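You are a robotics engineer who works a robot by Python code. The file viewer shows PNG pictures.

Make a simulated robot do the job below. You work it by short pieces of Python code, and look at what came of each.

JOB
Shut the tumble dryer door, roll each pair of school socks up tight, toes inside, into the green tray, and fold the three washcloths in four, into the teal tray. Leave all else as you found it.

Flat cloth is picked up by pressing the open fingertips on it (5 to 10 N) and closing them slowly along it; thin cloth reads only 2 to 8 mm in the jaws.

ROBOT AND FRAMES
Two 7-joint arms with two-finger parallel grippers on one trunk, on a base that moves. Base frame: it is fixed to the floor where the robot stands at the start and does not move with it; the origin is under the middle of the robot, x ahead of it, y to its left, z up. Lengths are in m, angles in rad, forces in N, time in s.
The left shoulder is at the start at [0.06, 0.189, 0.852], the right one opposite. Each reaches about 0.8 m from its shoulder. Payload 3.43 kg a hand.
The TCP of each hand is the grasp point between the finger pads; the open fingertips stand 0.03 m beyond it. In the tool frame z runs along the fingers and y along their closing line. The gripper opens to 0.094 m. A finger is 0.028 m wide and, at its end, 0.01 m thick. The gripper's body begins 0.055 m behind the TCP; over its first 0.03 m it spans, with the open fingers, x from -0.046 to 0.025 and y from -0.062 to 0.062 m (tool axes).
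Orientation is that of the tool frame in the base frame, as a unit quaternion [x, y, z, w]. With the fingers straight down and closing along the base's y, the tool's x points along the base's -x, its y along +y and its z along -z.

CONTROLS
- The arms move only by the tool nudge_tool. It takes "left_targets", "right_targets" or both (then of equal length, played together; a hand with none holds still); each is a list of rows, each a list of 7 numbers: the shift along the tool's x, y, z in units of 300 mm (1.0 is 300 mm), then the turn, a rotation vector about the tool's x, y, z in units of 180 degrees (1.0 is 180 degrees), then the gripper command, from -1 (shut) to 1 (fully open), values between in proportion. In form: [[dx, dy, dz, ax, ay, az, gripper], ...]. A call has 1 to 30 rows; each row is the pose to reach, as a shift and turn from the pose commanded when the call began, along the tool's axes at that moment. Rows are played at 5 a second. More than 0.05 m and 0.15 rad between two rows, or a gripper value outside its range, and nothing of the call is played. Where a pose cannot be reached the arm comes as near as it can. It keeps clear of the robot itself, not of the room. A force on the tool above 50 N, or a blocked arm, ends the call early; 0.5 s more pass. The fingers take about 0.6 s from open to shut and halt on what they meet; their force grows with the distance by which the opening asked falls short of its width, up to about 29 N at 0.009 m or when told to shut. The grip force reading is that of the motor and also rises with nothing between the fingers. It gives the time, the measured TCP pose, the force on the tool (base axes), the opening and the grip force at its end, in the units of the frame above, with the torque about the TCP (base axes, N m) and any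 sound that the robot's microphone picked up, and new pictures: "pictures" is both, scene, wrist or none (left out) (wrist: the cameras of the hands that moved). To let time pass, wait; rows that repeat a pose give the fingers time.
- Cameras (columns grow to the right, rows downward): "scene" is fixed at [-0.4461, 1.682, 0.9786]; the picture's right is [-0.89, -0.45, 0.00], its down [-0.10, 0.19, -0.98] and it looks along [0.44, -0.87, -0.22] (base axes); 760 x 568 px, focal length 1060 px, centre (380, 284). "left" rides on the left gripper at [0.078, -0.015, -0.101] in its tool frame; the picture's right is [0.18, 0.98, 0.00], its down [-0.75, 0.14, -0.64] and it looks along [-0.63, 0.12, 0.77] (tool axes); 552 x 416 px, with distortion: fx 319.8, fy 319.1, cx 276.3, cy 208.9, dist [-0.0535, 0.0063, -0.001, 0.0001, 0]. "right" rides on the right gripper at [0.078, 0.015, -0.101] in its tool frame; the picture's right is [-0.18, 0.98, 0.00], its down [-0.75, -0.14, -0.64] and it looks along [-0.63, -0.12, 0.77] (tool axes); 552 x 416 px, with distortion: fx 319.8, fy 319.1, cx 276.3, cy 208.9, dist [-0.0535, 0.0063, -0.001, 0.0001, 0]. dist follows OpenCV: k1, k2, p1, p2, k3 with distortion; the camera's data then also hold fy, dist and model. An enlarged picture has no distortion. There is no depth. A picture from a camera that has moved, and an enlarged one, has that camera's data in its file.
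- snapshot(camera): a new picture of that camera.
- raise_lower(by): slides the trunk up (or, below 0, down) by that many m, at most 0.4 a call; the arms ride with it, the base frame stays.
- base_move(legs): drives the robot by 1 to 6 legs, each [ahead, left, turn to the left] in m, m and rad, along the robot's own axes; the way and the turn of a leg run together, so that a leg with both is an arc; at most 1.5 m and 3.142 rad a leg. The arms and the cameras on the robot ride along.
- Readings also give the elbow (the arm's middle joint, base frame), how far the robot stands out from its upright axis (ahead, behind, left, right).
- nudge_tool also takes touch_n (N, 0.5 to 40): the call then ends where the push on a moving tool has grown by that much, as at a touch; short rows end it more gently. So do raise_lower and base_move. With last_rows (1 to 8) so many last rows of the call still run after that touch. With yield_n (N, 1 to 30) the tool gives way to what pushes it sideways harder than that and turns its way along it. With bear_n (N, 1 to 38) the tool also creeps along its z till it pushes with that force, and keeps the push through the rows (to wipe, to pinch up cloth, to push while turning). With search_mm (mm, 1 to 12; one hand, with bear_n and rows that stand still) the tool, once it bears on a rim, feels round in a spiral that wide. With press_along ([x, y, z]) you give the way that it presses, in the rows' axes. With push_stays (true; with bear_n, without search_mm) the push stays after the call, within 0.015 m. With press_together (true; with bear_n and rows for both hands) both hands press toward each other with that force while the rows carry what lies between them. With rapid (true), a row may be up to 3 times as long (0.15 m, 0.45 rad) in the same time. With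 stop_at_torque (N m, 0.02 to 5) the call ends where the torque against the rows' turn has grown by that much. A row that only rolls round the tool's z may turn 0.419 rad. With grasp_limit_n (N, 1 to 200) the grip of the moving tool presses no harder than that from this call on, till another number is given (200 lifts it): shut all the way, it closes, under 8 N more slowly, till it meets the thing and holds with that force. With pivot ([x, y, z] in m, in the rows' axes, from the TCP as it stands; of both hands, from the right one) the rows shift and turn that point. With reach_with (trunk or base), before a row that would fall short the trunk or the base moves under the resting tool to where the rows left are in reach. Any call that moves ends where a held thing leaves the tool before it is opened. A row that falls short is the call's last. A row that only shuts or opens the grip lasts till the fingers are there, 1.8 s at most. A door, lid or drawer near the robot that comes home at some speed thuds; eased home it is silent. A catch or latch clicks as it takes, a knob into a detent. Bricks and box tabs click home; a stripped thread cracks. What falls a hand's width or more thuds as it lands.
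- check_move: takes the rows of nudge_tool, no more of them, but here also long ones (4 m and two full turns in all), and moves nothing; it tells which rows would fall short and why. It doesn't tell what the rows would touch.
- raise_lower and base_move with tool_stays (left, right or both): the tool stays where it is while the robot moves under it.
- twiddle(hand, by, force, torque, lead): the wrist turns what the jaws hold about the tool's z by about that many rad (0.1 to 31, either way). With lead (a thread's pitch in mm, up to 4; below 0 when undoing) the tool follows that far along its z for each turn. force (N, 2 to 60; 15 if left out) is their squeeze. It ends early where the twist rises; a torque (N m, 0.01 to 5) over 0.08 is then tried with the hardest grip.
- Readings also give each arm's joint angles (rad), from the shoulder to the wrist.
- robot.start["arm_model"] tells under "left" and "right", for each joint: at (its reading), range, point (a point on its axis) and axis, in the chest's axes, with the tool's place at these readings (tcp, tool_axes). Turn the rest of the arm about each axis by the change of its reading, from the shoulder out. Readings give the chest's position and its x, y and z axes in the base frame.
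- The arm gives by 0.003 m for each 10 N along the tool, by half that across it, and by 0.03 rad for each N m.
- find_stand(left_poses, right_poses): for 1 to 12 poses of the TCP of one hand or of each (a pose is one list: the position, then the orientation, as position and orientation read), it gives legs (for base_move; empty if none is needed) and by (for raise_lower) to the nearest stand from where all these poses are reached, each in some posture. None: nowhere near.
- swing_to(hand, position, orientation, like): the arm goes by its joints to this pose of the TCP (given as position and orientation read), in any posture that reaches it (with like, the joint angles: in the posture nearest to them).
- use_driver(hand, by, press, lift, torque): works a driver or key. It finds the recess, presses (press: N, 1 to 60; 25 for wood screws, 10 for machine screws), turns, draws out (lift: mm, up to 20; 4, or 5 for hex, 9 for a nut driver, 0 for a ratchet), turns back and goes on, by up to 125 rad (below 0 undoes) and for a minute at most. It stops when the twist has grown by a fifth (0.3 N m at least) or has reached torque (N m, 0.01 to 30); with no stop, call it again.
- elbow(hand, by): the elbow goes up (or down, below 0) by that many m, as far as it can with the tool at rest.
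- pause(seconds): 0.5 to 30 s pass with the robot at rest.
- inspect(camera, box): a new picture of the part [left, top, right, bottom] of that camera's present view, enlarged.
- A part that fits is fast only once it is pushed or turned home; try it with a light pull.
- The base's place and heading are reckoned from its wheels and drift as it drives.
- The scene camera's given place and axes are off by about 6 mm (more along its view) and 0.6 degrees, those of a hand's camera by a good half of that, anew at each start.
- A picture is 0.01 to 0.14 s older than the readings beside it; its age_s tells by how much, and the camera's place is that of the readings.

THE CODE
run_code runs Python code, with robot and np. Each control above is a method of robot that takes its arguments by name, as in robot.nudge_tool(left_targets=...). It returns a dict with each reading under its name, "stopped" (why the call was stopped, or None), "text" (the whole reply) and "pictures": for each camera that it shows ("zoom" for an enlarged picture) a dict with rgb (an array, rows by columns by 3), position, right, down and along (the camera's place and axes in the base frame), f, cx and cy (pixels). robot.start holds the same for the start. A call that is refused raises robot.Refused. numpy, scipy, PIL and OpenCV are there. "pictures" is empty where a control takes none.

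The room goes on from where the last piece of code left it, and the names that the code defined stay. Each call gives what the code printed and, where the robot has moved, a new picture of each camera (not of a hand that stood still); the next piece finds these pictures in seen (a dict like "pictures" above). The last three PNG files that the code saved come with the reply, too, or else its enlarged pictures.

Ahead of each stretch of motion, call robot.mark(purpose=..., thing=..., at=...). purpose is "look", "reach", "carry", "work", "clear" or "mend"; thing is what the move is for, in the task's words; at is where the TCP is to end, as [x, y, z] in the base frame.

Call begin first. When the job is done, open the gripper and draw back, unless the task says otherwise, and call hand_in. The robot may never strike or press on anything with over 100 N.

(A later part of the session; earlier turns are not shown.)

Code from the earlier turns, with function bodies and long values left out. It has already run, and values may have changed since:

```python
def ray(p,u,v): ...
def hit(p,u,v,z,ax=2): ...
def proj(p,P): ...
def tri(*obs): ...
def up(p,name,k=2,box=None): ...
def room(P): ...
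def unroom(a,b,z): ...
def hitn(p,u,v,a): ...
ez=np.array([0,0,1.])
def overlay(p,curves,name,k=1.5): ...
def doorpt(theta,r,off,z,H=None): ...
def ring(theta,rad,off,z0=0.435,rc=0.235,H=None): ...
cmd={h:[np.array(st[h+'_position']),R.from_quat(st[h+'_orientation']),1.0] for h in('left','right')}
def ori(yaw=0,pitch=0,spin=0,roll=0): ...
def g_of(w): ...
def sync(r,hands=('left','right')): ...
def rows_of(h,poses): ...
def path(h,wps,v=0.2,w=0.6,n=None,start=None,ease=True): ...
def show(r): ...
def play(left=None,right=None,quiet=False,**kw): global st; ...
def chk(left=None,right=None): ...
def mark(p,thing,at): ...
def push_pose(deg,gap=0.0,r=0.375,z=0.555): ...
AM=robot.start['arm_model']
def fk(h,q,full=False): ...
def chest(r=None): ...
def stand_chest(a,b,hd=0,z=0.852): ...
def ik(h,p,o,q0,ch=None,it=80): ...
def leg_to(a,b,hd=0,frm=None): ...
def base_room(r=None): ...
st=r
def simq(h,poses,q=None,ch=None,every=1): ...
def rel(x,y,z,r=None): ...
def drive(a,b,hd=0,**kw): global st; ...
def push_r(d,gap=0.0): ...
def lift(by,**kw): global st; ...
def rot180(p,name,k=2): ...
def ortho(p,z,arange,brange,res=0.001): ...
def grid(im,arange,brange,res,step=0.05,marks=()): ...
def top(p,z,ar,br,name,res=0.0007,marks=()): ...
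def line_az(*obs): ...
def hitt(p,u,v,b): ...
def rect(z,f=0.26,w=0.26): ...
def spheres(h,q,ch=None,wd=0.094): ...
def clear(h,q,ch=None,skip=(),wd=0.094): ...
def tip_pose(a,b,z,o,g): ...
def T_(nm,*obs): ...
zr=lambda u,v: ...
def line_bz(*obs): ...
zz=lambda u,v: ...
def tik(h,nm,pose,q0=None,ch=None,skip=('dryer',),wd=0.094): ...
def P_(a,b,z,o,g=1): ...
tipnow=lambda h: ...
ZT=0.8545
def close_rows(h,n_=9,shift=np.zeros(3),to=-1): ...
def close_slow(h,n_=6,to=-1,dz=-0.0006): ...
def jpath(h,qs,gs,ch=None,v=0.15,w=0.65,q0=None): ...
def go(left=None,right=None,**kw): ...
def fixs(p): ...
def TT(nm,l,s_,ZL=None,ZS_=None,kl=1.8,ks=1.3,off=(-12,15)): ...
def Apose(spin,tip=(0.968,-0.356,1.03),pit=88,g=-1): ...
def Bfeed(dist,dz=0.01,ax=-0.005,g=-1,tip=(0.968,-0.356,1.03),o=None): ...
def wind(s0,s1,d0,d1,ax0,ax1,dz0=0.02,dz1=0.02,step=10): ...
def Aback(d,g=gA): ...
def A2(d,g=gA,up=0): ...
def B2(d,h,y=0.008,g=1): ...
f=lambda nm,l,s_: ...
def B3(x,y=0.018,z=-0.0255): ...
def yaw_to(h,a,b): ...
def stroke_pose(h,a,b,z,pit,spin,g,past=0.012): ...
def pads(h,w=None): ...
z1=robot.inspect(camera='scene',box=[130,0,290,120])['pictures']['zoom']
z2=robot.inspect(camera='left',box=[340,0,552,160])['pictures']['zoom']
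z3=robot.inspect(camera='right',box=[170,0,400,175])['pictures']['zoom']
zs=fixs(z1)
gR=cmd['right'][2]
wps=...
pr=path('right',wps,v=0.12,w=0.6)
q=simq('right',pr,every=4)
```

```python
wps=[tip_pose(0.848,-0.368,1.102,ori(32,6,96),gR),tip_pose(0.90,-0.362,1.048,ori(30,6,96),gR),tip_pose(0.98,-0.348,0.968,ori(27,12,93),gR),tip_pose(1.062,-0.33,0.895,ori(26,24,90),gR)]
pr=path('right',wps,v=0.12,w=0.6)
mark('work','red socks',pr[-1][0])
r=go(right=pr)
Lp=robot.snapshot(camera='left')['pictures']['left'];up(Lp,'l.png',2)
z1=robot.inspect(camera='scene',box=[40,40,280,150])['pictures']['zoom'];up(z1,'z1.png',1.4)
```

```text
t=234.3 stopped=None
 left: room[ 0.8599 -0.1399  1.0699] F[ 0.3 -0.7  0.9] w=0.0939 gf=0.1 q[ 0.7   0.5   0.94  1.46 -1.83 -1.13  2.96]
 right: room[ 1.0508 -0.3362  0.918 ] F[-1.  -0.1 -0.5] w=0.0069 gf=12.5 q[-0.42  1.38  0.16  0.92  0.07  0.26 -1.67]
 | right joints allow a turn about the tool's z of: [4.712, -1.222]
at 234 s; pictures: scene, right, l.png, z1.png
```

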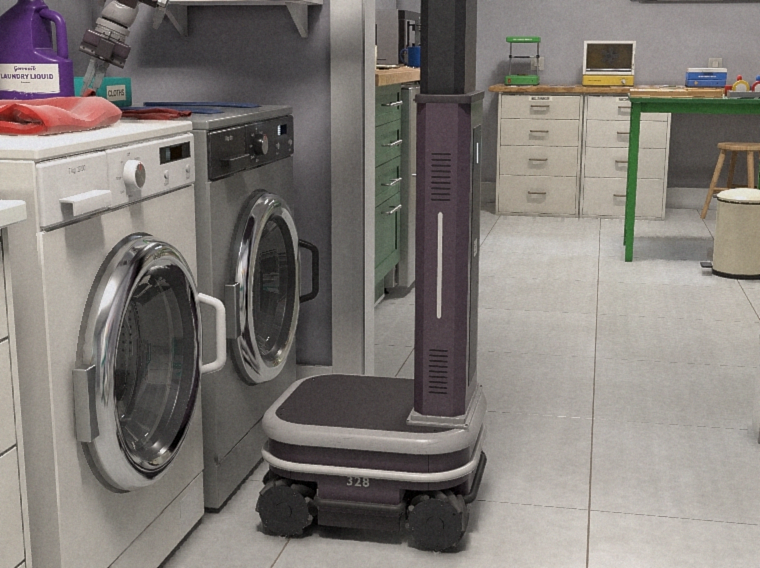

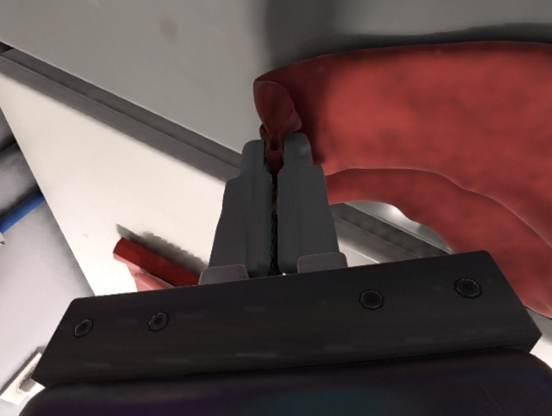

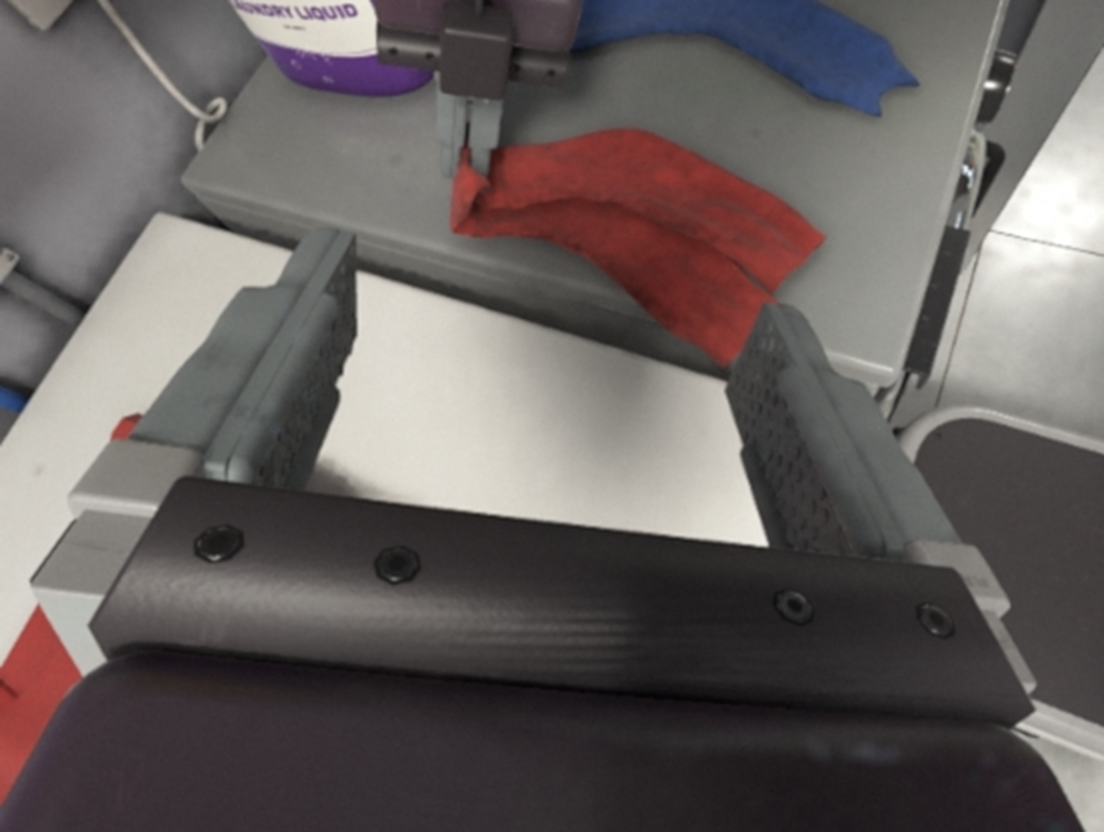

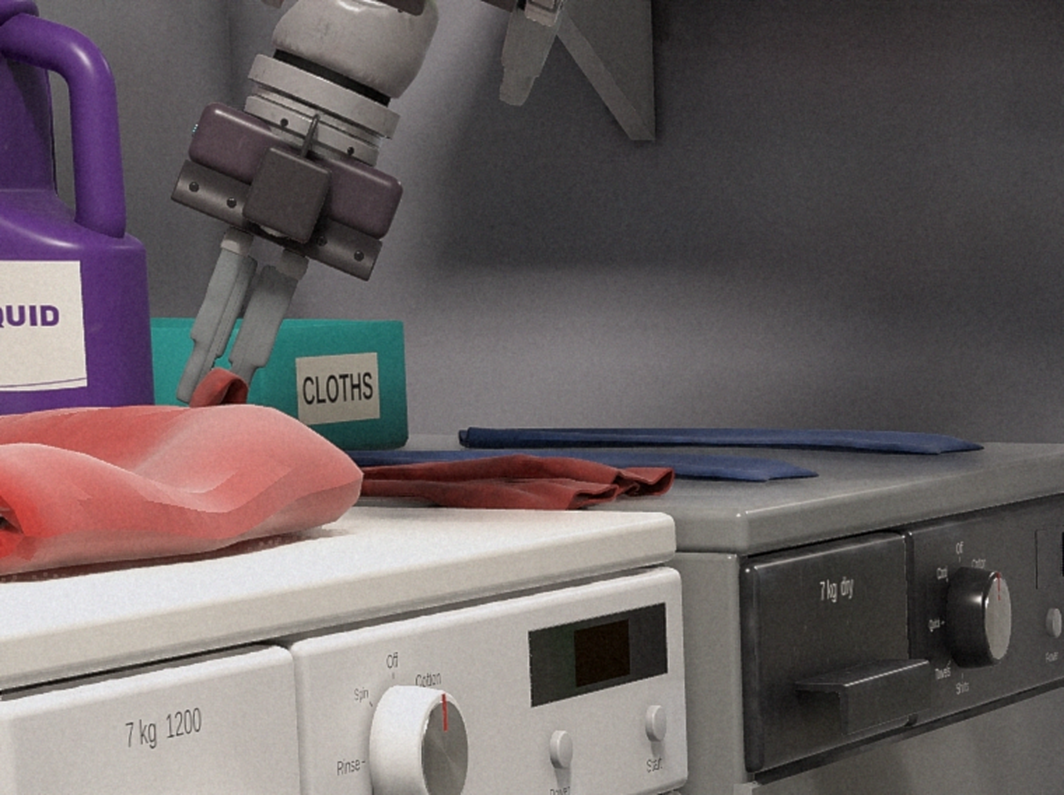

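```python
z2=robot.inspect(camera='left',box=[190,40,440,210])['pictures']['zoom'];up(z2,'z2.png',1.8)
top(Lp,0.862,(0.76,1.16),(-0.52,-0.2),'t.png',res=0.0005)
Rp=robot.snapshot(camera='right')['pictures']['right'];top(Rp,0.862,(0.76,1.16),(-0.52,-0.2),'t2.png',res=0.0005)
```

```text
at 234 s; pictures: z2.png, t.png, t2.png
```

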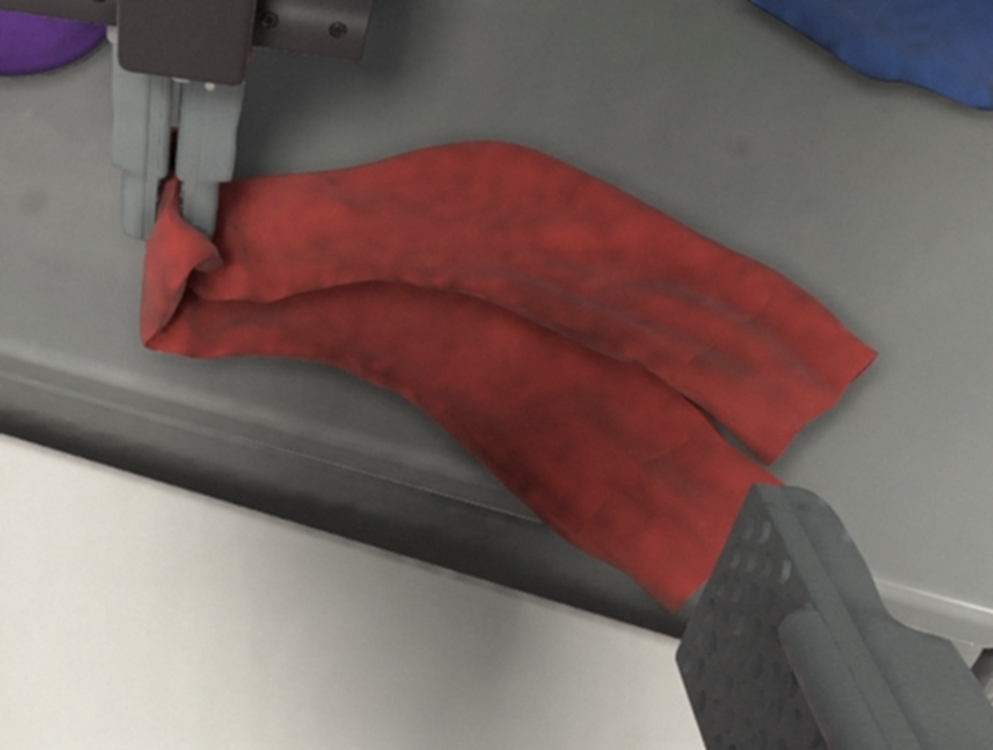

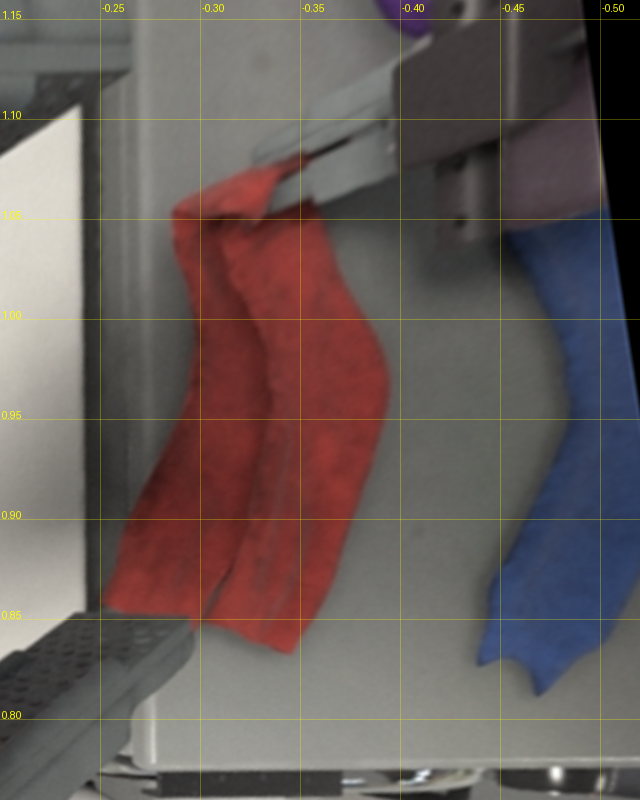

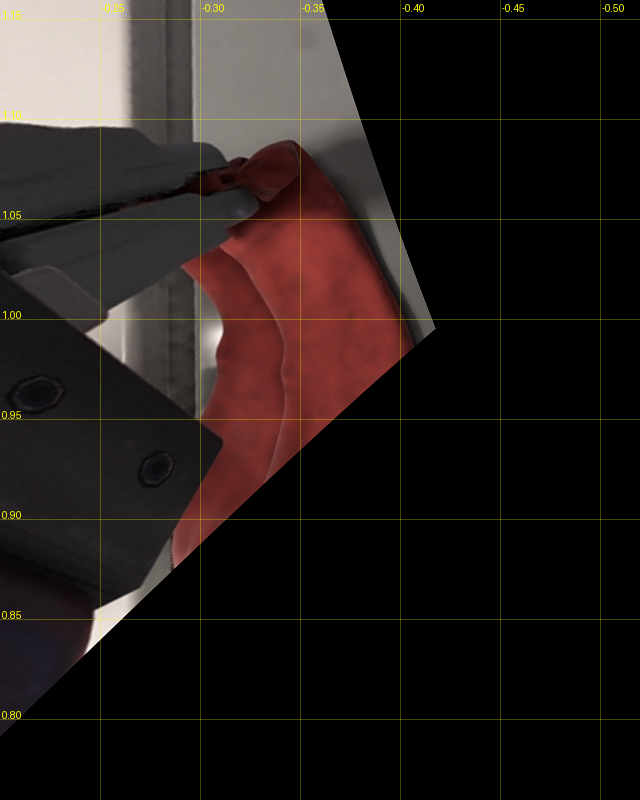

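```python
for yaw,pit,sp in [(-16,35,180),(-10,35,174),(-16,25,180),(-16,35,-180),(-16,30,0)]:
    q=tik('left',f'{yaw},{pit},{sp}',tip_pose(0.862,-0.333,ZT+0.004,ori(yaw,pit,sp),0),wd=0.05)
    # distance to right arm spheres
    SL=spheres('left',q,None,0.05);SR=spheres('right',st['right_joint angles'],None,0.01)
    d=min((np.linalg.norm(a[1]-b[1])-a[2]-b[2],a[0],b[0]) for a in SL for b in SR);print('   gap',d)
```

```text
-16,35,180 [-0.43  0.51  1.66  0.87  0.28 -0.51  3.  ] 0.0166 {}
   gap (np.float64(0.07093536562809392), 'cam', 'body')
-10,35,174 [-0.45  0.53  1.62  0.92  0.3  -0.55  3.  ] 0.0002 {'washer': (0.049, 'fing')}
   gap (np.float64(0.07566368027727666), 'fore', 'up2')
-16,25,180 [-0.38  0.46  1.66  0.81  0.24 -0.23  3.  ] 0.0027 {'washer': (0.049, 'fing')}
   gap (np.float64(0.047979024942752704), 'cam', 'body')
-16,35,-180 [-0.43  0.51  1.66  0.87  0.28 -0.51  3.  ] 0.0166 {}
   gap (np.float64(0.07093536562809387), 'cam', 'body')
-16,30,0 [-0.38  0.48  1.66  0.87  0.14 -0.39 -0.04] 0.0 {'washer': (0.048, 'fing')}
   gap (np.float64(0.08119631526978577), 'fore', 'up2')
at 234 s; pictures: none, as the robot has not moved
```

```python
def gap(ql,qr,wl=0.094,wr=0.094,ch=None):
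    SL=spheres('left',ql,ch,wl);SR=spheres('right',qr,ch,wr)
    d=min((round(float(np.linalg.norm(a[1]-b[1])-a[2]-b[2]),3),a[0],b[0]) for a in SL for b in SR);return d
oL=ori(-2,35,180)
q1=tik('left','pre',tip_pose(0.853,-0.325,ZT+0.045,oL,0),wd=0.05);print(gap(q1,st['right_joint angles']))
q2=tik('left','at',tip_pose(0.862,-0.333,ZT+0.004,oL,0),q1,wd=0.05);print(gap(q2,st['right_joint angles']))
q3=tik('left','to',tip_pose(0.868,-0.283,ZT+0.02,ori(-8,35,180),0),q2,wd=0.05);print(gap(q3,st['right_joint angles']))
pl=jpath('left',[q1],[g_of(0.055)],v=0.18)
print(len(pl));q=np.array(st['left_joint angles'])
for i,x in enumerate(pl):
    q,e=ik('left',x[0],x[1],q)
    if i%2==0: print(i,room(x[0]),np.round(q,2),gap(q,st['right_joint angles']),clear('left',q))
chk(left=pl)
```

```text
pre [-0.52  0.3   1.66  1.08  0.6  -0.51  3.  ] 0.0059 {}
(0.063, 'fore', 'up2')
at [-0.53  0.52  1.66  0.84  0.61 -0.51  3.  ] 0.0044 {}
(0.066, 'fore', 'up2')
to [-0.31  0.42  1.66  0.99  0.29 -0.52  3.  ] 0.0178 {'washer': (0.034, 'fing')}
(0.089, 'cam', 'body')
13
0 [ 0.8826 -0.1538  1.0663] [ 0.63  0.5   0.97  1.46 -1.68 -1.09  2.95] (0.179, 'fing', 'body') {}
2 [ 0.9267 -0.1875  1.0517] [ 0.45  0.5   1.02  1.44 -1.31 -1.    2.94] (0.12, 'fing', 'body') {}
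4 [ 0.9521 -0.2241  1.0306] [ 0.24  0.49  1.09  1.42 -0.88 -0.92  2.93] (0.063, 'fing', 'body') {}
6 [ 0.951  -0.2584  1.0039] [ 0.03  0.5   1.15  1.41 -0.46 -0.85  2.94] (0.022, 'fing', 'body') {}
8 [ 0.9259 -0.2874  0.9751] [-0.17  0.51  1.18  1.41 -0.08 -0.8   2.98] (0.027, 'fing', 'body') {}
10 [ 0.8856 -0.3096  0.9482] [-0.35  0.34  1.53  1.16  0.27 -0.61  3.  ] (0.056, 'cam', 'wrist') {}
12 [ 0.8377 -0.326   0.9249] [-0.52  0.3   1.66  1.08  0.6  -0.51  3.  ] (0.063, 'fore', 'up2') {}
every row is in reach
at 234 s; pictures: scene
```

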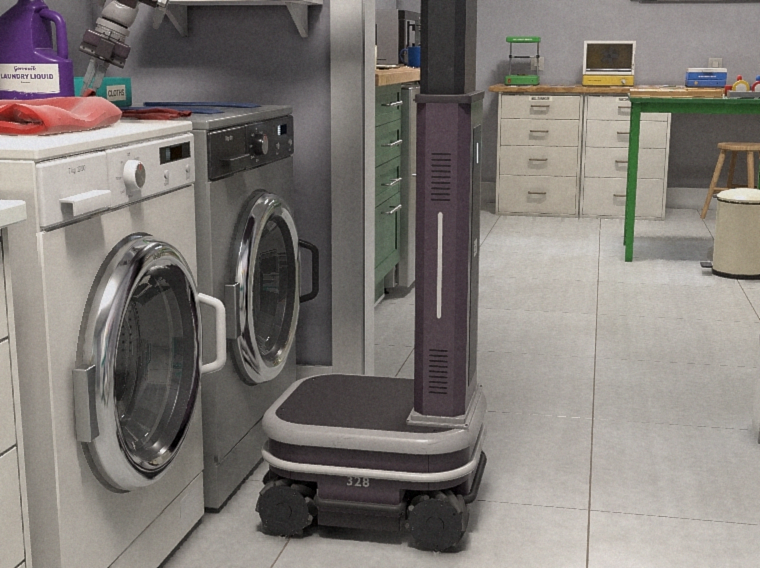

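```python
print(np.round(AM['left']['range'],2).tolist())
q0=np.array([-0.2,0.6,0.2,1.5,0,-0.6,2.9])
for yaw,pit,sp in [(-20,30,170),(-20,30,190),(-10,30,170),(-10,30,165),(-30,30,170),(-30,30,180),(-40,30,180),(0,30,165)]:
    o=ori(yaw,pit,sp);q,e=ik('left',*tip_pose(0.862,-0.333,ZT+0.004,o,0)[:2],q0,it=200)
    y=o.apply([0,1,0]);print(yaw,pit,sp,np.round(q,2),round(e,4),gap(q,st['right_joint angles']),'y',np.round(room(y),2))
```

```text
[[-2.25, 2.25], [-0.31, 2.71], [-0.45, 1.66], [0.03, 2.57], [-2.86, 2.86], [-2.01, 0.96], [-3.0, 3.0]]
-20 30 170 [-0.35  1.02  0.64  1.73  0.   -0.77  2.96] 0.0001 (0.04, 'fore', 'fore') y [-0.48 -0.87 -0.09]
-20 30 190 [-0.42  0.48  1.66  0.81  0.38 -0.31  3.  ] 0.0277 (0.052, 'cam', 'body') y [-0.2  -0.98  0.09]
-10 30 170 [-0.43  0.75  1.11  1.36  0.22 -0.61  3.  ] 0.0001 (0.043, 'fore', 'up2') y [-0.32 -0.94 -0.09]
-10 30 165 [-0.43  1.02  0.64  1.72  0.19 -0.75  2.96] 0.0001 (0.024, 'fore', 'fore') y [-0.39 -0.91 -0.13]
-30 30 170 [-0.27  1.02  0.64  1.72 -0.18 -0.75  2.88] 0.0001 (0.055, 'fore', 'fore') y [-0.62 -0.78 -0.09]
-30 30 180 [-0.27  1.48 -0.21  2.23 -0.15 -0.87  3.  ] 0.0063 (0.044, 'fore', 'fore') y [-0.5  -0.87 -0.  ]
-40 30 180 [-0.2   1.03  0.61  1.71 -0.37 -0.72  2.98] 0.0002 (0.057, 'cam', 'body') y [-0.64 -0.77 -0.  ]
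0 30 165 [-0.5   0.93  0.8   1.58  0.4  -0.67  3.  ] 0.0001 (0.013, 'fore', 'up2') y [-0.22 -0.97 -0.13]
at 234 s; pictures: none, as the robot has not moved
```

```python
oL=ori(-21,32,170)
pl=path('left',[tip_pose(0.858,-0.29,0.935,ori(-28,38,167),g_of(0.06)),tip_pose(0.860,-0.330,ZT+0.032,oL,g_of(0.052))],v=0.16)
q=np.array(st['left_joint angles'])
for i,x in enumerate(pl):
    q,e=ik('left',x[0],x[1],q)
    if i%2==0 or i==len(pl)-1: print(i,room(x[0]),np.round(q,2),round(e,4),gap(q,st['right_joint angles']),clear('left',q))
mark('mend','red socks',pl[-1][0])
r=go(left=pl)
Lp=robot.snapshot(camera='left')['pictures']['left'];up(Lp,'l.png',2)
top(Lp,0.862,(0.76,1.0),(-0.45,-0.2),'t.png',res=0.0004)
```

```text
0 [ 0.8567 -0.1532  1.0624] [ 0.67  0.46  0.99  1.51 -1.74 -1.07  2.94] 0.0 (0.186, 'fing', 'wrist') {}
2 [ 0.8501 -0.1867  1.0398] [ 0.55  0.38  1.1   1.6  -1.44 -0.94  2.87] 0.0001 (0.165, 'fing', 'wrist') {}
4 [ 0.8448 -0.2319  1.0036] [ 0.29  0.32  1.25  1.63 -0.94 -0.85  2.81] 0.0001 (0.133, 'fing', 'body') {}
6 [ 0.8419 -0.277   0.9627] [-0.05  0.36  1.32  1.54 -0.42 -0.75  2.86] 0.0001 (0.095, 'cam', 'fore') {}
8 [ 0.8434 -0.3108  0.9274] [-0.26  0.49  1.31  1.41 -0.13 -0.66  2.93] 0.0 (0.077, 'cam', 'wrist') {}
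9 [ 0.8452 -0.3243  0.9119] [-0.33  0.56  1.28  1.35 -0.03 -0.61  2.96] 0.0 (0.07, 'fore', 'up2') {'dryer': (0.039, 'fing')}
t=236.8 stopped=None
 left: room[ 0.8435 -0.3245  0.9101] F[-0.3 -0.6  0.8] w=0.0519 gf=0.0 q[-0.34  0.56  1.27  1.38 -0.02 -0.62  2.95]
 right: room[ 1.0501 -0.3372  0.9176] F[-1.2  0.  -0.4] w=0.0069 gf=12.7 q[-0.42  1.37  0.17  0.93  0.07  0.26 -1.67]
 | left joints allow a turn about the tool's z of: [5.934, 0.0]
at 237 s; pictures: scene, left, l.png, t.png
```

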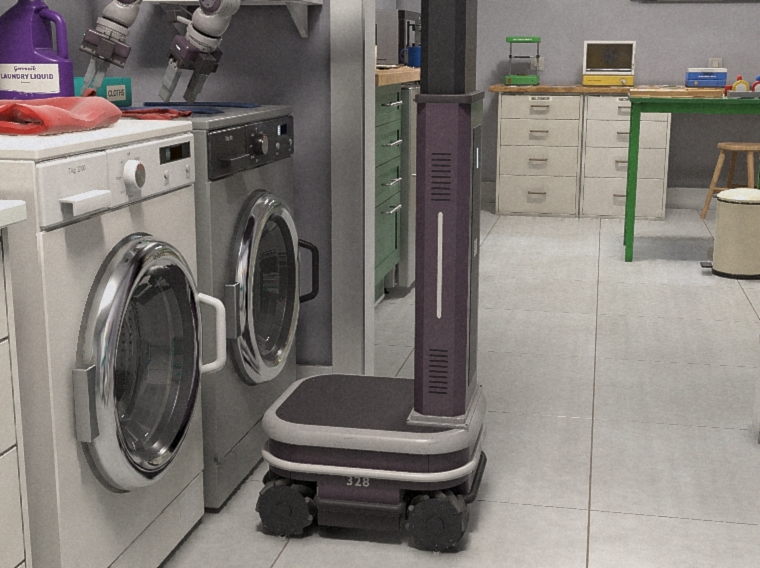

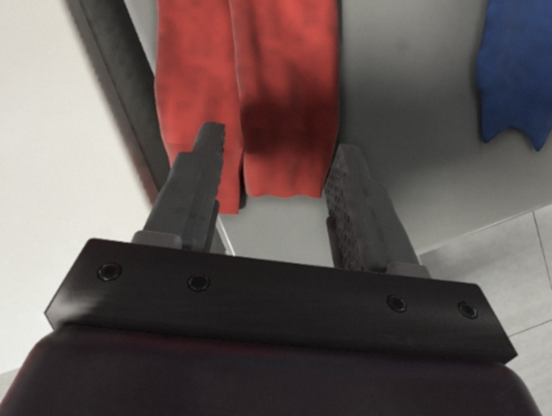

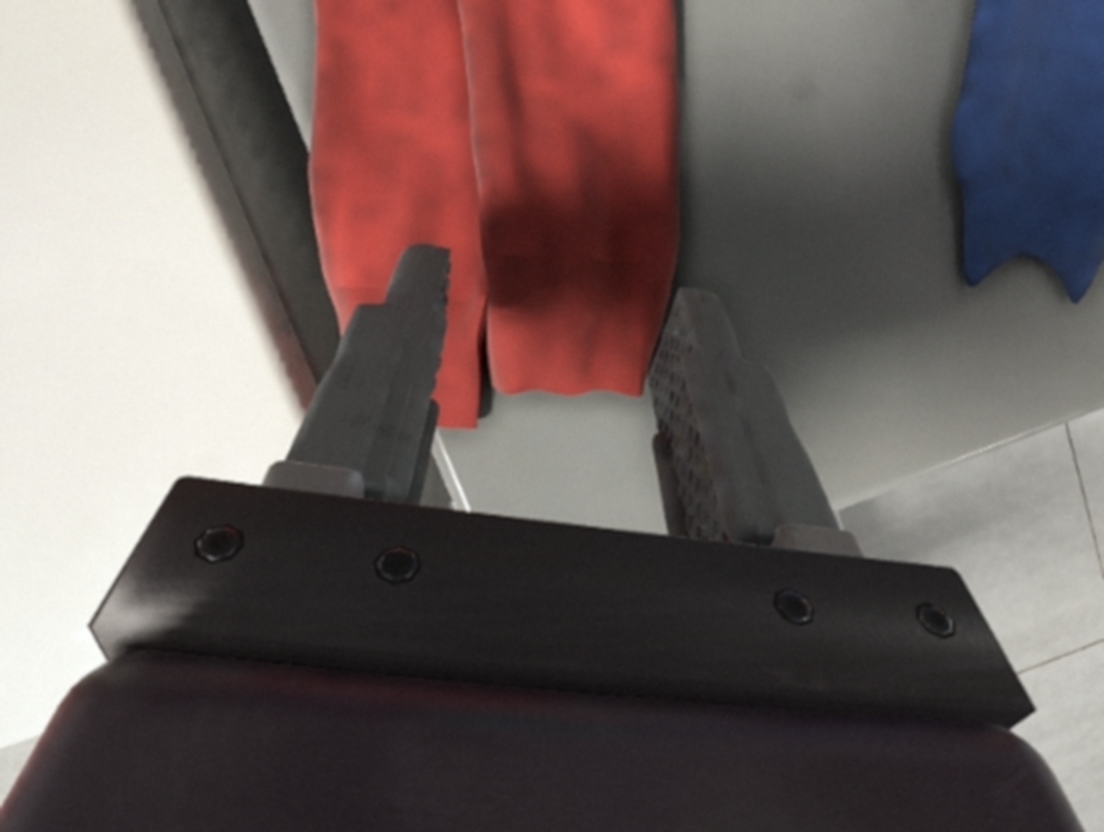

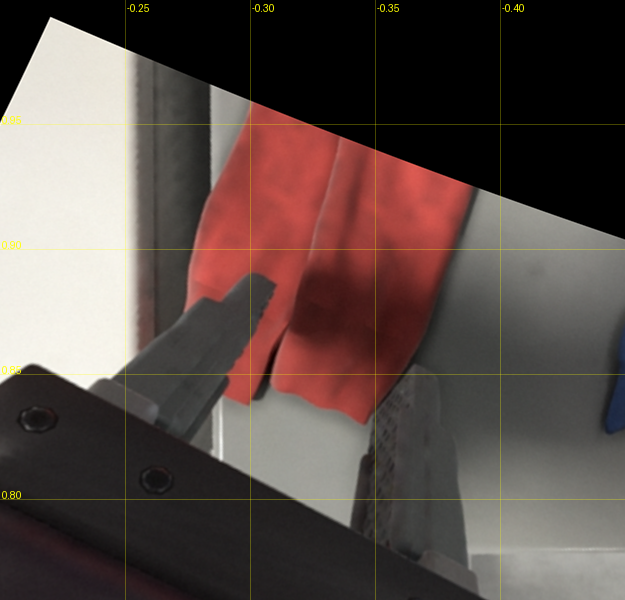

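```python
g=g_of(0.046)
mark('mend','red socks',tip_pose(0.862,-0.347,ZT+0.006,oL,g)[0])
play(left=path('left',[tip_pose(0.862,-0.346,ZT+0.02,oL,g)],v=0.08),quiet=True)
r=play(left=path('left',[tip_pose(0.863,-0.347,ZT+0.000,oL,g)],v=0.025,ease=False),touch_n=2.5)
print(tipnow('left'))
r=play(left=close_slow('left',4,-1,0),grasp_limit_n=14)
Lp=robot.snapshot(camera='left')['pictures']['left'];up(Lp,'l.png',2)
```

```text
t=240.0 stopped=stopped in row 5 (left hand): the force on the tool changed by as much as was asked; the commanded pose now lies on the row's line, as far along as the tool got
 left: room[ 0.8481 -0.3409  0.8858] F[ 0.2 -0.4  0.9] w=0.0459 gf=0.1 q[-0.39  0.68  1.24  1.28  0.03 -0.61  2.96]
 right: room[ 1.051  -0.3369  0.9187] F[-1.1  0.3  0.1] w=0.0069 gf=12.2 q[-0.42  1.38  0.16  0.93  0.07  0.26 -1.67]
 | left joints allow a turn about the tool's z of: [5.934, 0.0] | stopped in row 5 (left hand): the force on the tool changed by as much as was asked; the commanded pose now lies on the row's line, as far along as the tool got
[ 0.8629 -0.3464  0.8603]
t=242.6 stopped=None
 left: room[ 0.8475 -0.3403  0.8857] F[ 0.3 -0.5  1. ] w=0.0042 gf=27.7 q[-0.39  0.68  1.24  1.28  0.03 -0.61  2.96]
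 right: room[ 1.0509 -0.3368  0.9187] F[-1.2  0.1  0. ] w=0.0069 gf=12.8 q[-0.42  1.38  0.16  0.93  0.07  0.26 -1.67]
 | left joints allow a turn about the tool's z of: [5.934, 0.0]
at 243 s; pictures: scene, left, l.png
```

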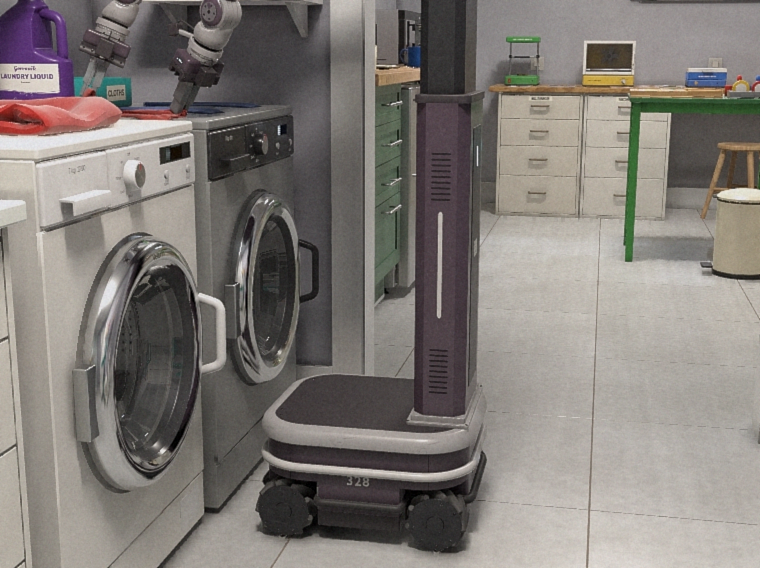

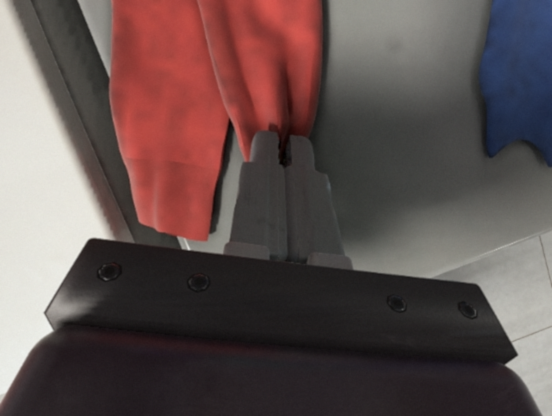

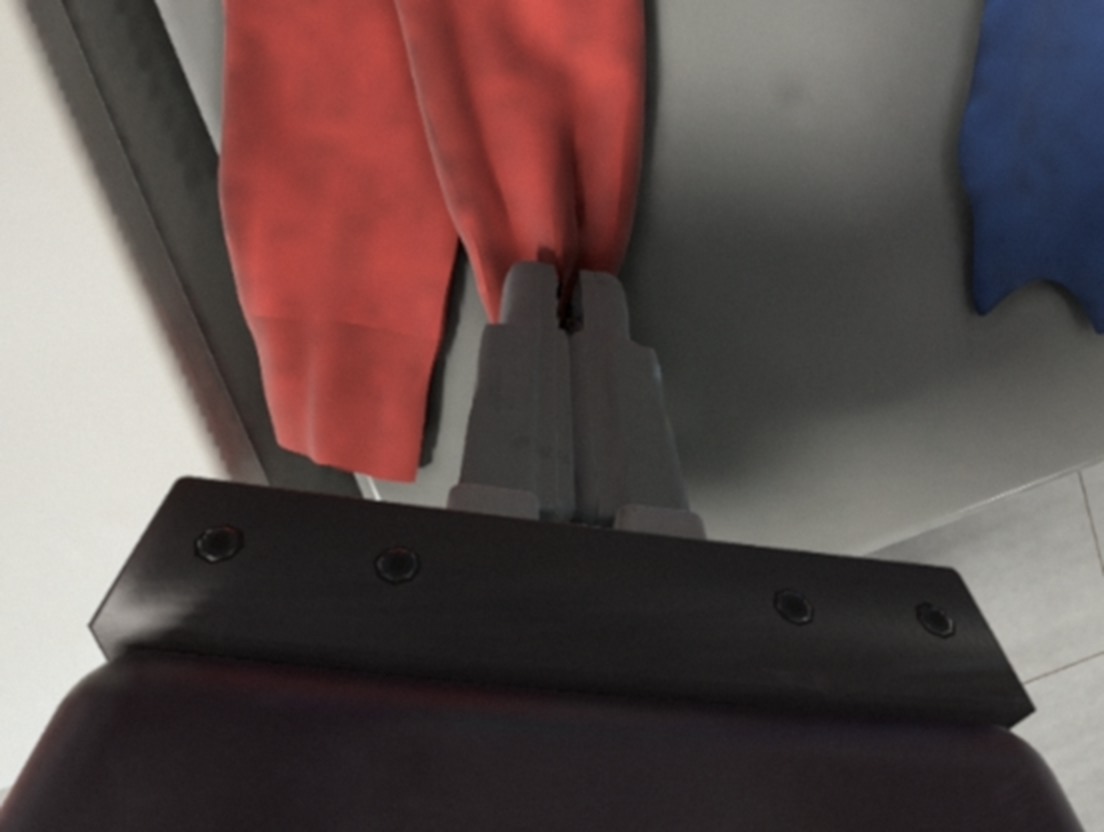

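```python
oL2=ori(-21,32,170)
pl=path('left',[tip_pose(0.868,-0.342,ZT+0.04,oL,-1),tip_pose(0.876,-0.305,ZT+0.048,oL2,-1),tip_pose(0.872,-0.293,ZT+0.019,oL2,-1)],v=0.08)
mark('mend','red socks',pl[-1][0])
r=go(left=pl)
Lp=robot.snapshot(camera='left')['pictures']['left'];up(Lp,'l.png',2)
Rp=robot.snapshot(camera='right')['pictures']['right'];up(Rp,'r.png',2)
z1=robot.inspect(camera='scene',box=[60,70,240,140])['pictures']['zoom'];up(z1,'z1.png',1.4)
```

```text
t=244.7 stopped=None
 left: room[ 0.8565 -0.2867  0.8977] F[-0.1 -0.6  0.8] w=0.0045 gf=15.6 q[-0.18  0.62  1.25  1.34 -0.17 -0.63  2.95]
 right: room[ 1.051  -0.3366  0.9187] F[-1.1  0.3  0. ] w=0.0069 gf=12.6 q[-0.42  1.37  0.16  0.93  0.07  0.26 -1.66]
 | left joints allow a turn about the tool's z of: [5.934, 0.0]
at 245 s; pictures: scene, left, l.png, r.png, z1.png
```

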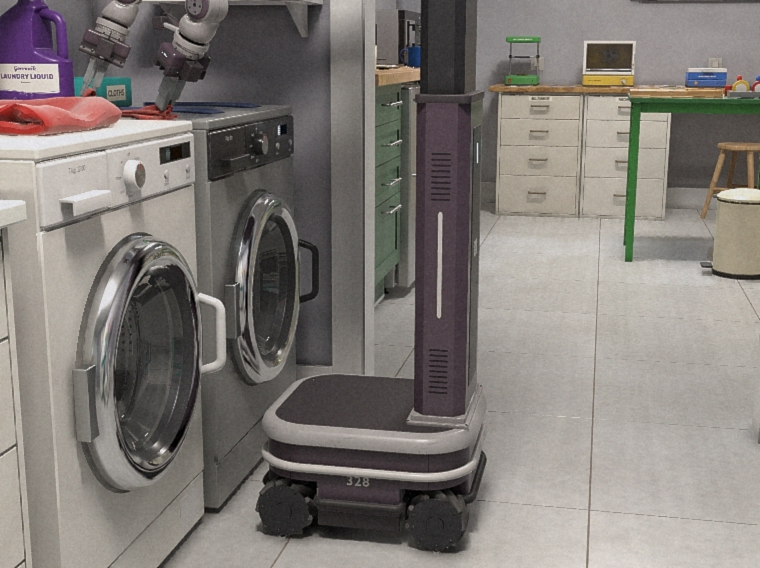

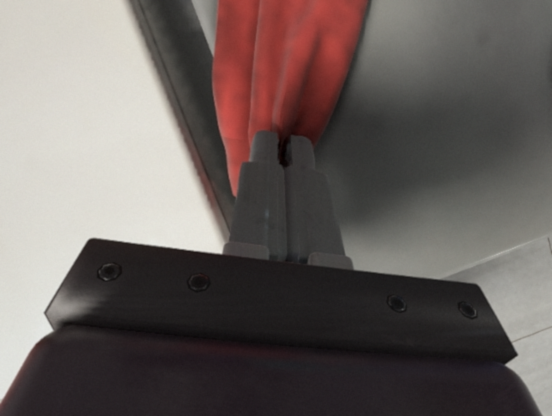

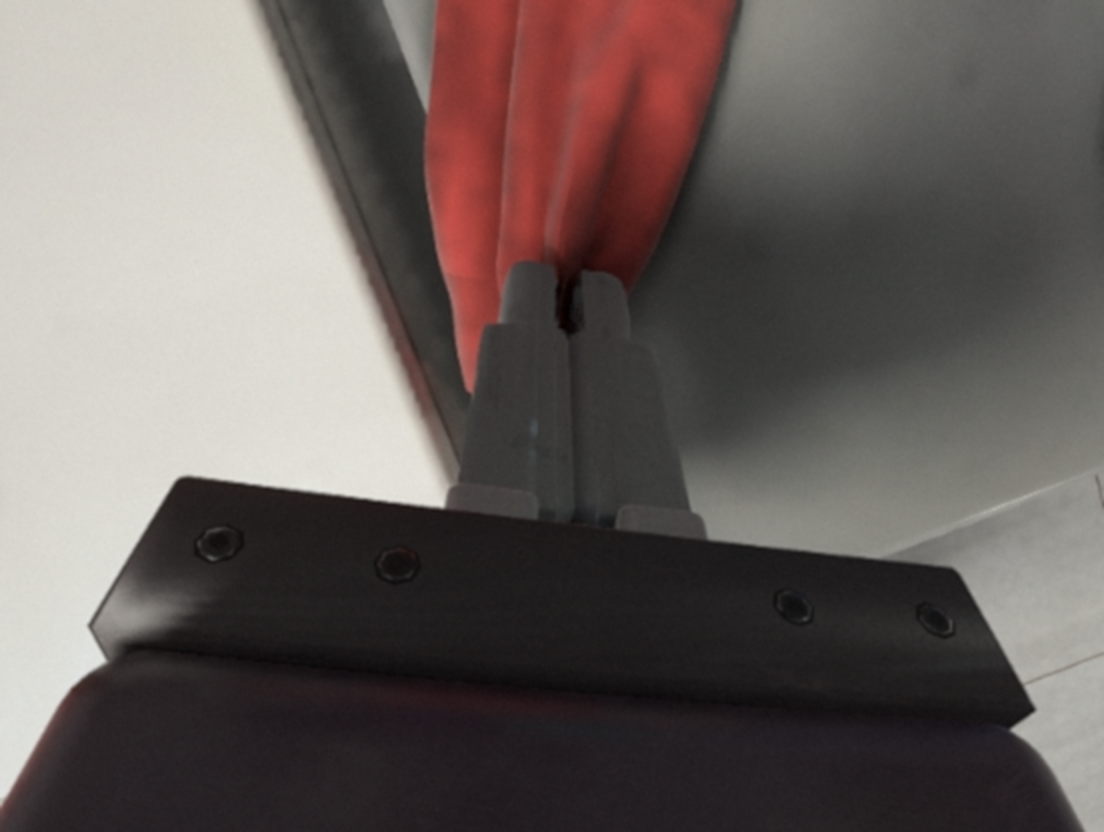

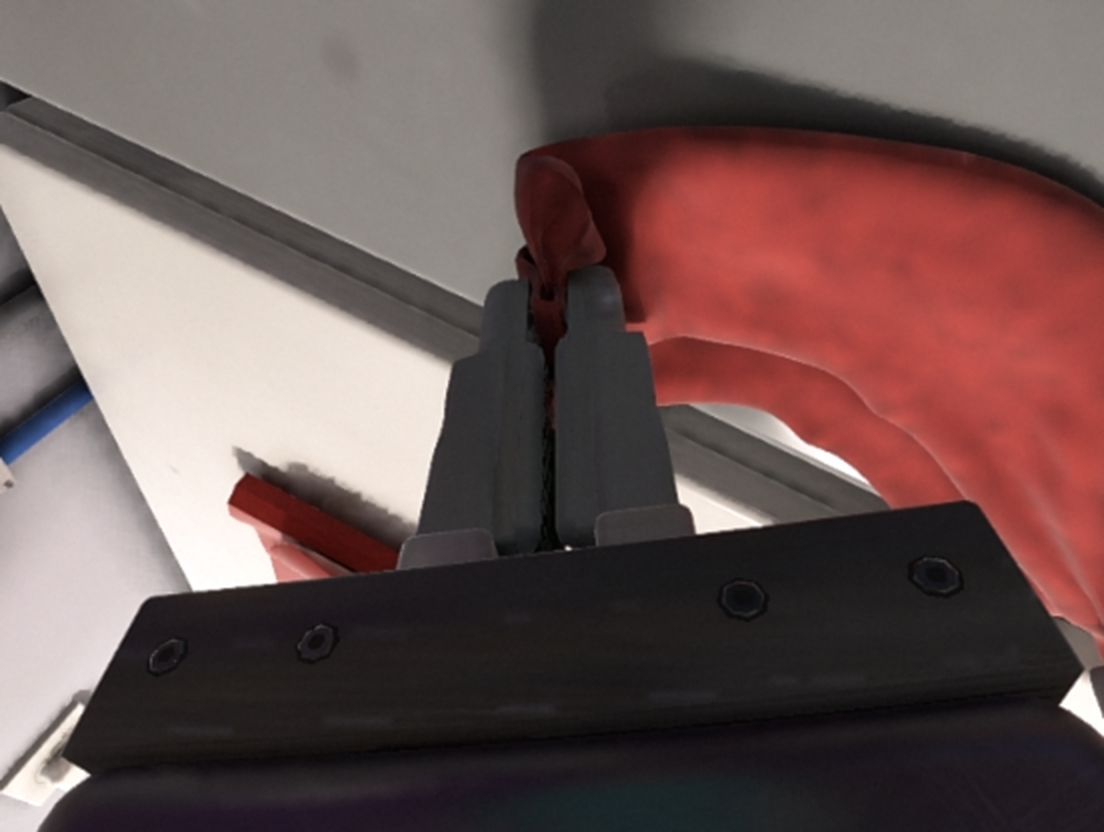

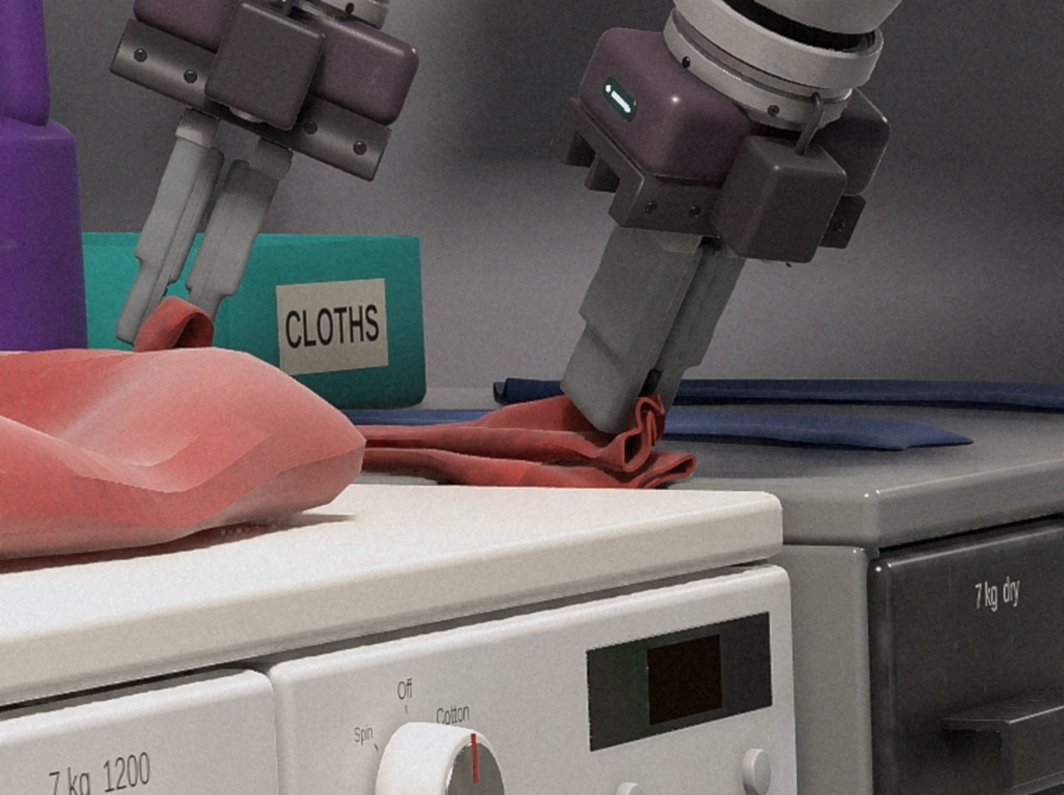

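```python
p,o,_=cmd['left']
pl=[(p-ez*0.003,o,g_of(0.02)),(p-ez*0.003,o,g_of(0.042)),(p+ez*0.002,o,g_of(0.045))]
pl+=path('left',[(p+ez*0.04,o,g_of(0.05)),P_(0.91,-0.21,0.97,ori(-42,50,166),0.6),P_(0.975,-0.17,0.975,ori(-62,64,158),1)],v=0.15,start=pl[-1])
q=np.array(st['left_joint angles'])
for i,x in enumerate(pl):
    q,e=ik('left',x[0],x[1],q)
    if i%2==0 or i==len(pl)-1: print(i,room(x[0]),np.round(q,2),round(e,4),gap(q,st['right_joint angles']),clear('left',q,skip=('dryer',)))
mark('clear','red socks',pl[-1][0])
r=go(left=pl,grasp_limit_n=200)
Lp=robot.snapshot(camera='left')['pictures']['left'];up(Lp,'l.png',2)
top(Lp,0.864,(0.8,1.16),(-0.48,-0.2),'t.png',res=0.0005)
```

```text
0 [ 0.8572 -0.2873  0.8959] [-0.18  0.63  1.25  1.33 -0.17 -0.62  2.94] 0.0001 (0.075, 'cam', 'body') {'washer': (0.033, 'fing')}
2 [ 0.8572 -0.2873  0.9009] [-0.18  0.61  1.25  1.34 -0.17 -0.62  2.94] 0.0001 (0.077, 'cam', 'body') {'washer': (0.038, 'fing')}
4 [ 0.8572 -0.2873  0.9385] [-0.18  0.46  1.24  1.47 -0.18 -0.58  2.96] 0.0 (0.071, 'cam', 'wrist') {}
6 [ 0.8685 -0.2686  0.956 ] [-0.    0.44  1.25  1.48 -0.49 -0.7   2.94] 0.0001 (0.086, 'cam', 'wrist') {}
8 [ 0.8997 -0.2222  0.968 ] [ 0.27  0.56  1.14  1.4  -0.99 -0.8   2.97] 0.0001 (0.104, 'fing', 'body') {}
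10 [ 0.9284 -0.194   0.9724] [ 0.41  0.82  0.84  1.36 -1.34 -0.92  3.  ] 0.0001 (0.113, 'fing', 'body') {}
12 [ 0.9542 -0.1784  0.9745] [ 0.46  1.18  0.3   1.49 -1.55 -1.04  3.  ] 0.0002 (0.119, 'fing', 'body') {}
14 [ 0.975 -0.17   0.975] [ 0.48  1.5  -0.21  1.61 -1.66 -1.13  3.  ] 0.009 (0.115, 'fing', 'body') {}
NOT PLAYED: left hand would fall short: row 15 (row 15: joint 7 at its end (1 is at the shoulder); short by 0.01 m and 0.07 rad; another posture of the arm reaches the last pose; with reach_with the robot looks for a place from which the rows are in reach)
at 245 s; pictures: scene, l.png, t.png
```

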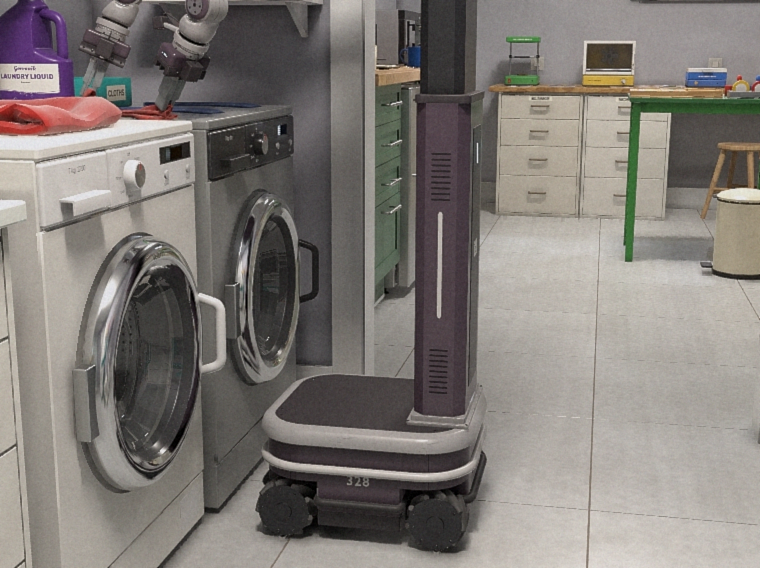

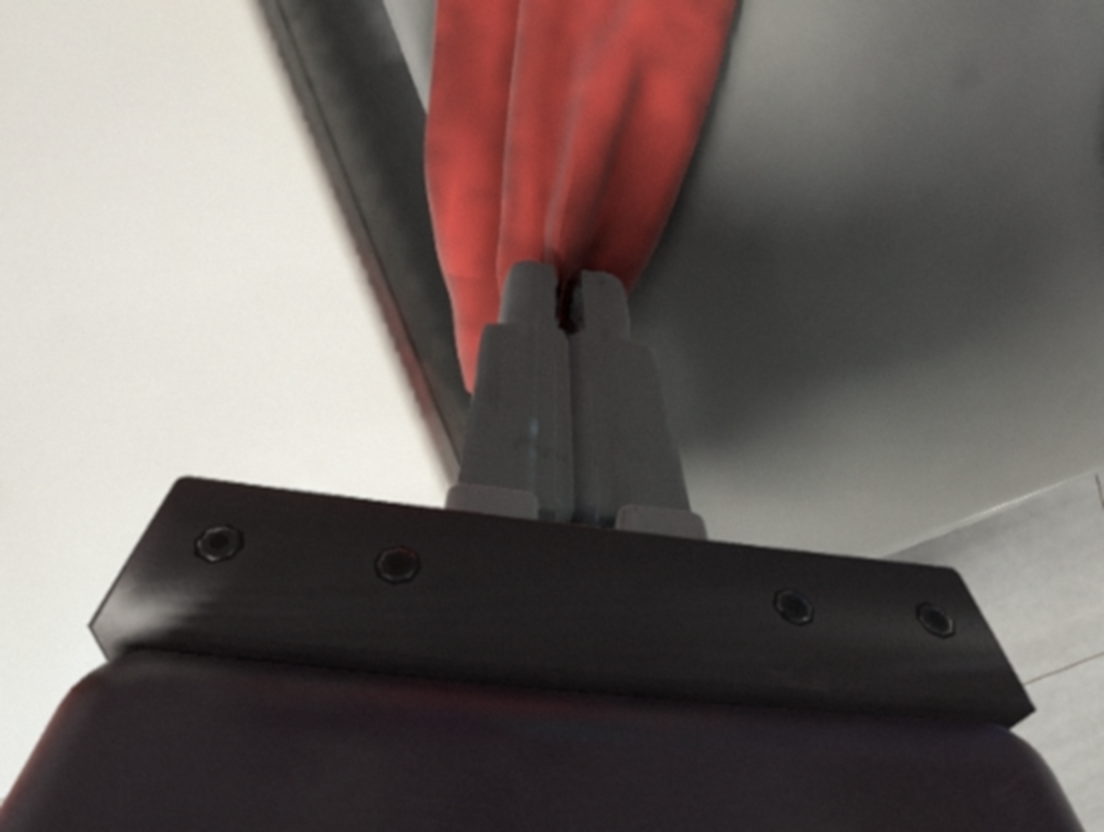

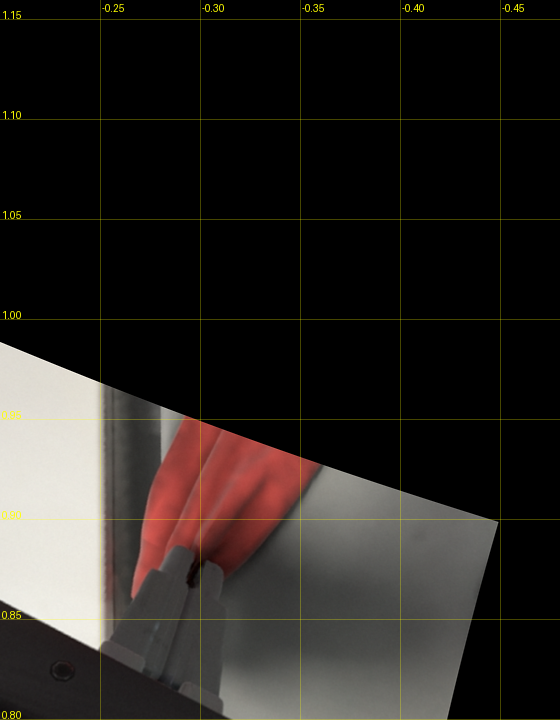

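```python
p,o,_=cmd['left'];p=p+unroom(0,0.005,0)
pl=[(p-ez*0.003,o,-1),(p-ez*0.003,o,g_of(0.025)),(p-ez*0.003,o,g_of(0.042)),(p+ez*0.002,o,g_of(0.045))]
pl+=path('left',[(p+ez*0.04,o,g_of(0.05)),P_(0.91,-0.21,0.97,ori(-42,50,160),0.6),P_(0.975,-0.17,0.975,ori(-60,64,148),1)],v=0.15,start=pl[-1])
pr=[tuple(cmd['right'])]*10+path('right',[tip_pose(1.058,-0.332,0.882,ori(26,38,90),gR),tip_pose(1.032,-0.346,0.878,ori(26,52,90),gR)],v=0.04,w=0.35)
q=np.array(st['left_joint angles']);qr=np.array(st['right_joint angles'])
for i in range(max(len(pl),len(pr))):
    x=pl[min(i,len(pl)-1)];y=pr[min(i,len(pr)-1)]
    q,e=ik('left',x[0],x[1],q);qr,er=ik('right',y[0],y[1],qr)
    if i%3==0: print(i,np.round(q,2),round(e,4),np.round(qr,2),round(er,4),gap(q,qr))
mark('work','red socks',pr[-1][0])
r=go(left=pl,right=pr,grasp_limit_n=200)
Lp=robot.snapshot(camera='left')['pictures']['left'];up(Lp,'l.png',2)
top(Lp,0.864,(0.8,1.16),(-0.48,-0.2),'t.png',res=0.0005)
```

```text
0 [-0.16  0.63  1.25  1.33 -0.19 -0.63  2.94] 0.0001 [-0.42  1.37  0.16  0.93  0.05  0.26 -1.64] 0.0 (0.077, 'cam', 'body')
3 [-0.16  0.61  1.25  1.34 -0.19 -0.62  2.94] 0.0001 [-0.42  1.37  0.16  0.93  0.05  0.26 -1.64] 0.0 (0.079, 'cam', 'body')
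6 [-0.11  0.44  1.25  1.49 -0.29 -0.64  2.93] 0.0 [-0.42  1.37  0.16  0.93  0.05  0.26 -1.64] 0.0 (0.077, 'cam', 'wrist')
9 [ 0.21  0.51  1.19  1.43 -0.85 -0.77  2.88] 0.0001 [-0.42  1.37  0.16  0.93  0.05  0.26 -1.64] 0.0 (0.106, 'fing', 'body')
12 [ 0.42  0.75  1.    1.22 -1.39 -0.92  2.93] 0.0 [-0.42  1.21  0.55  0.76  0.3   0.05 -1.9 ] 0.0002 (0.114, 'fing', 'body')
15 [ 0.47  0.99  0.81  1.   -1.66 -1.09  3.  ] 0.0001 [-0.42  1.12  1.24  0.03  1.41  0.02 -3.  ] 0.0017 (0.124, 'fing', 'body')
18 [ 0.48  1.09  0.68  0.99 -1.71 -1.13  3.  ] 0.0001 [-0.43  1.08  1.28  0.03  1.41  0.   -3.  ] 0.0454 (0.126, 'fing', 'body')
NOT PLAYED: right hand would fall short: row 17, 18, 19, 20 (row 17: joint 4, 7 at its end (1 is at the shoulder); short by 0.008 m and 0.052 rad; another posture of the arm reaches the last pose; with reach_with the robot looks for a place from which the rows are in reach)
at 245 s; pictures: scene, l.png, t.png
```

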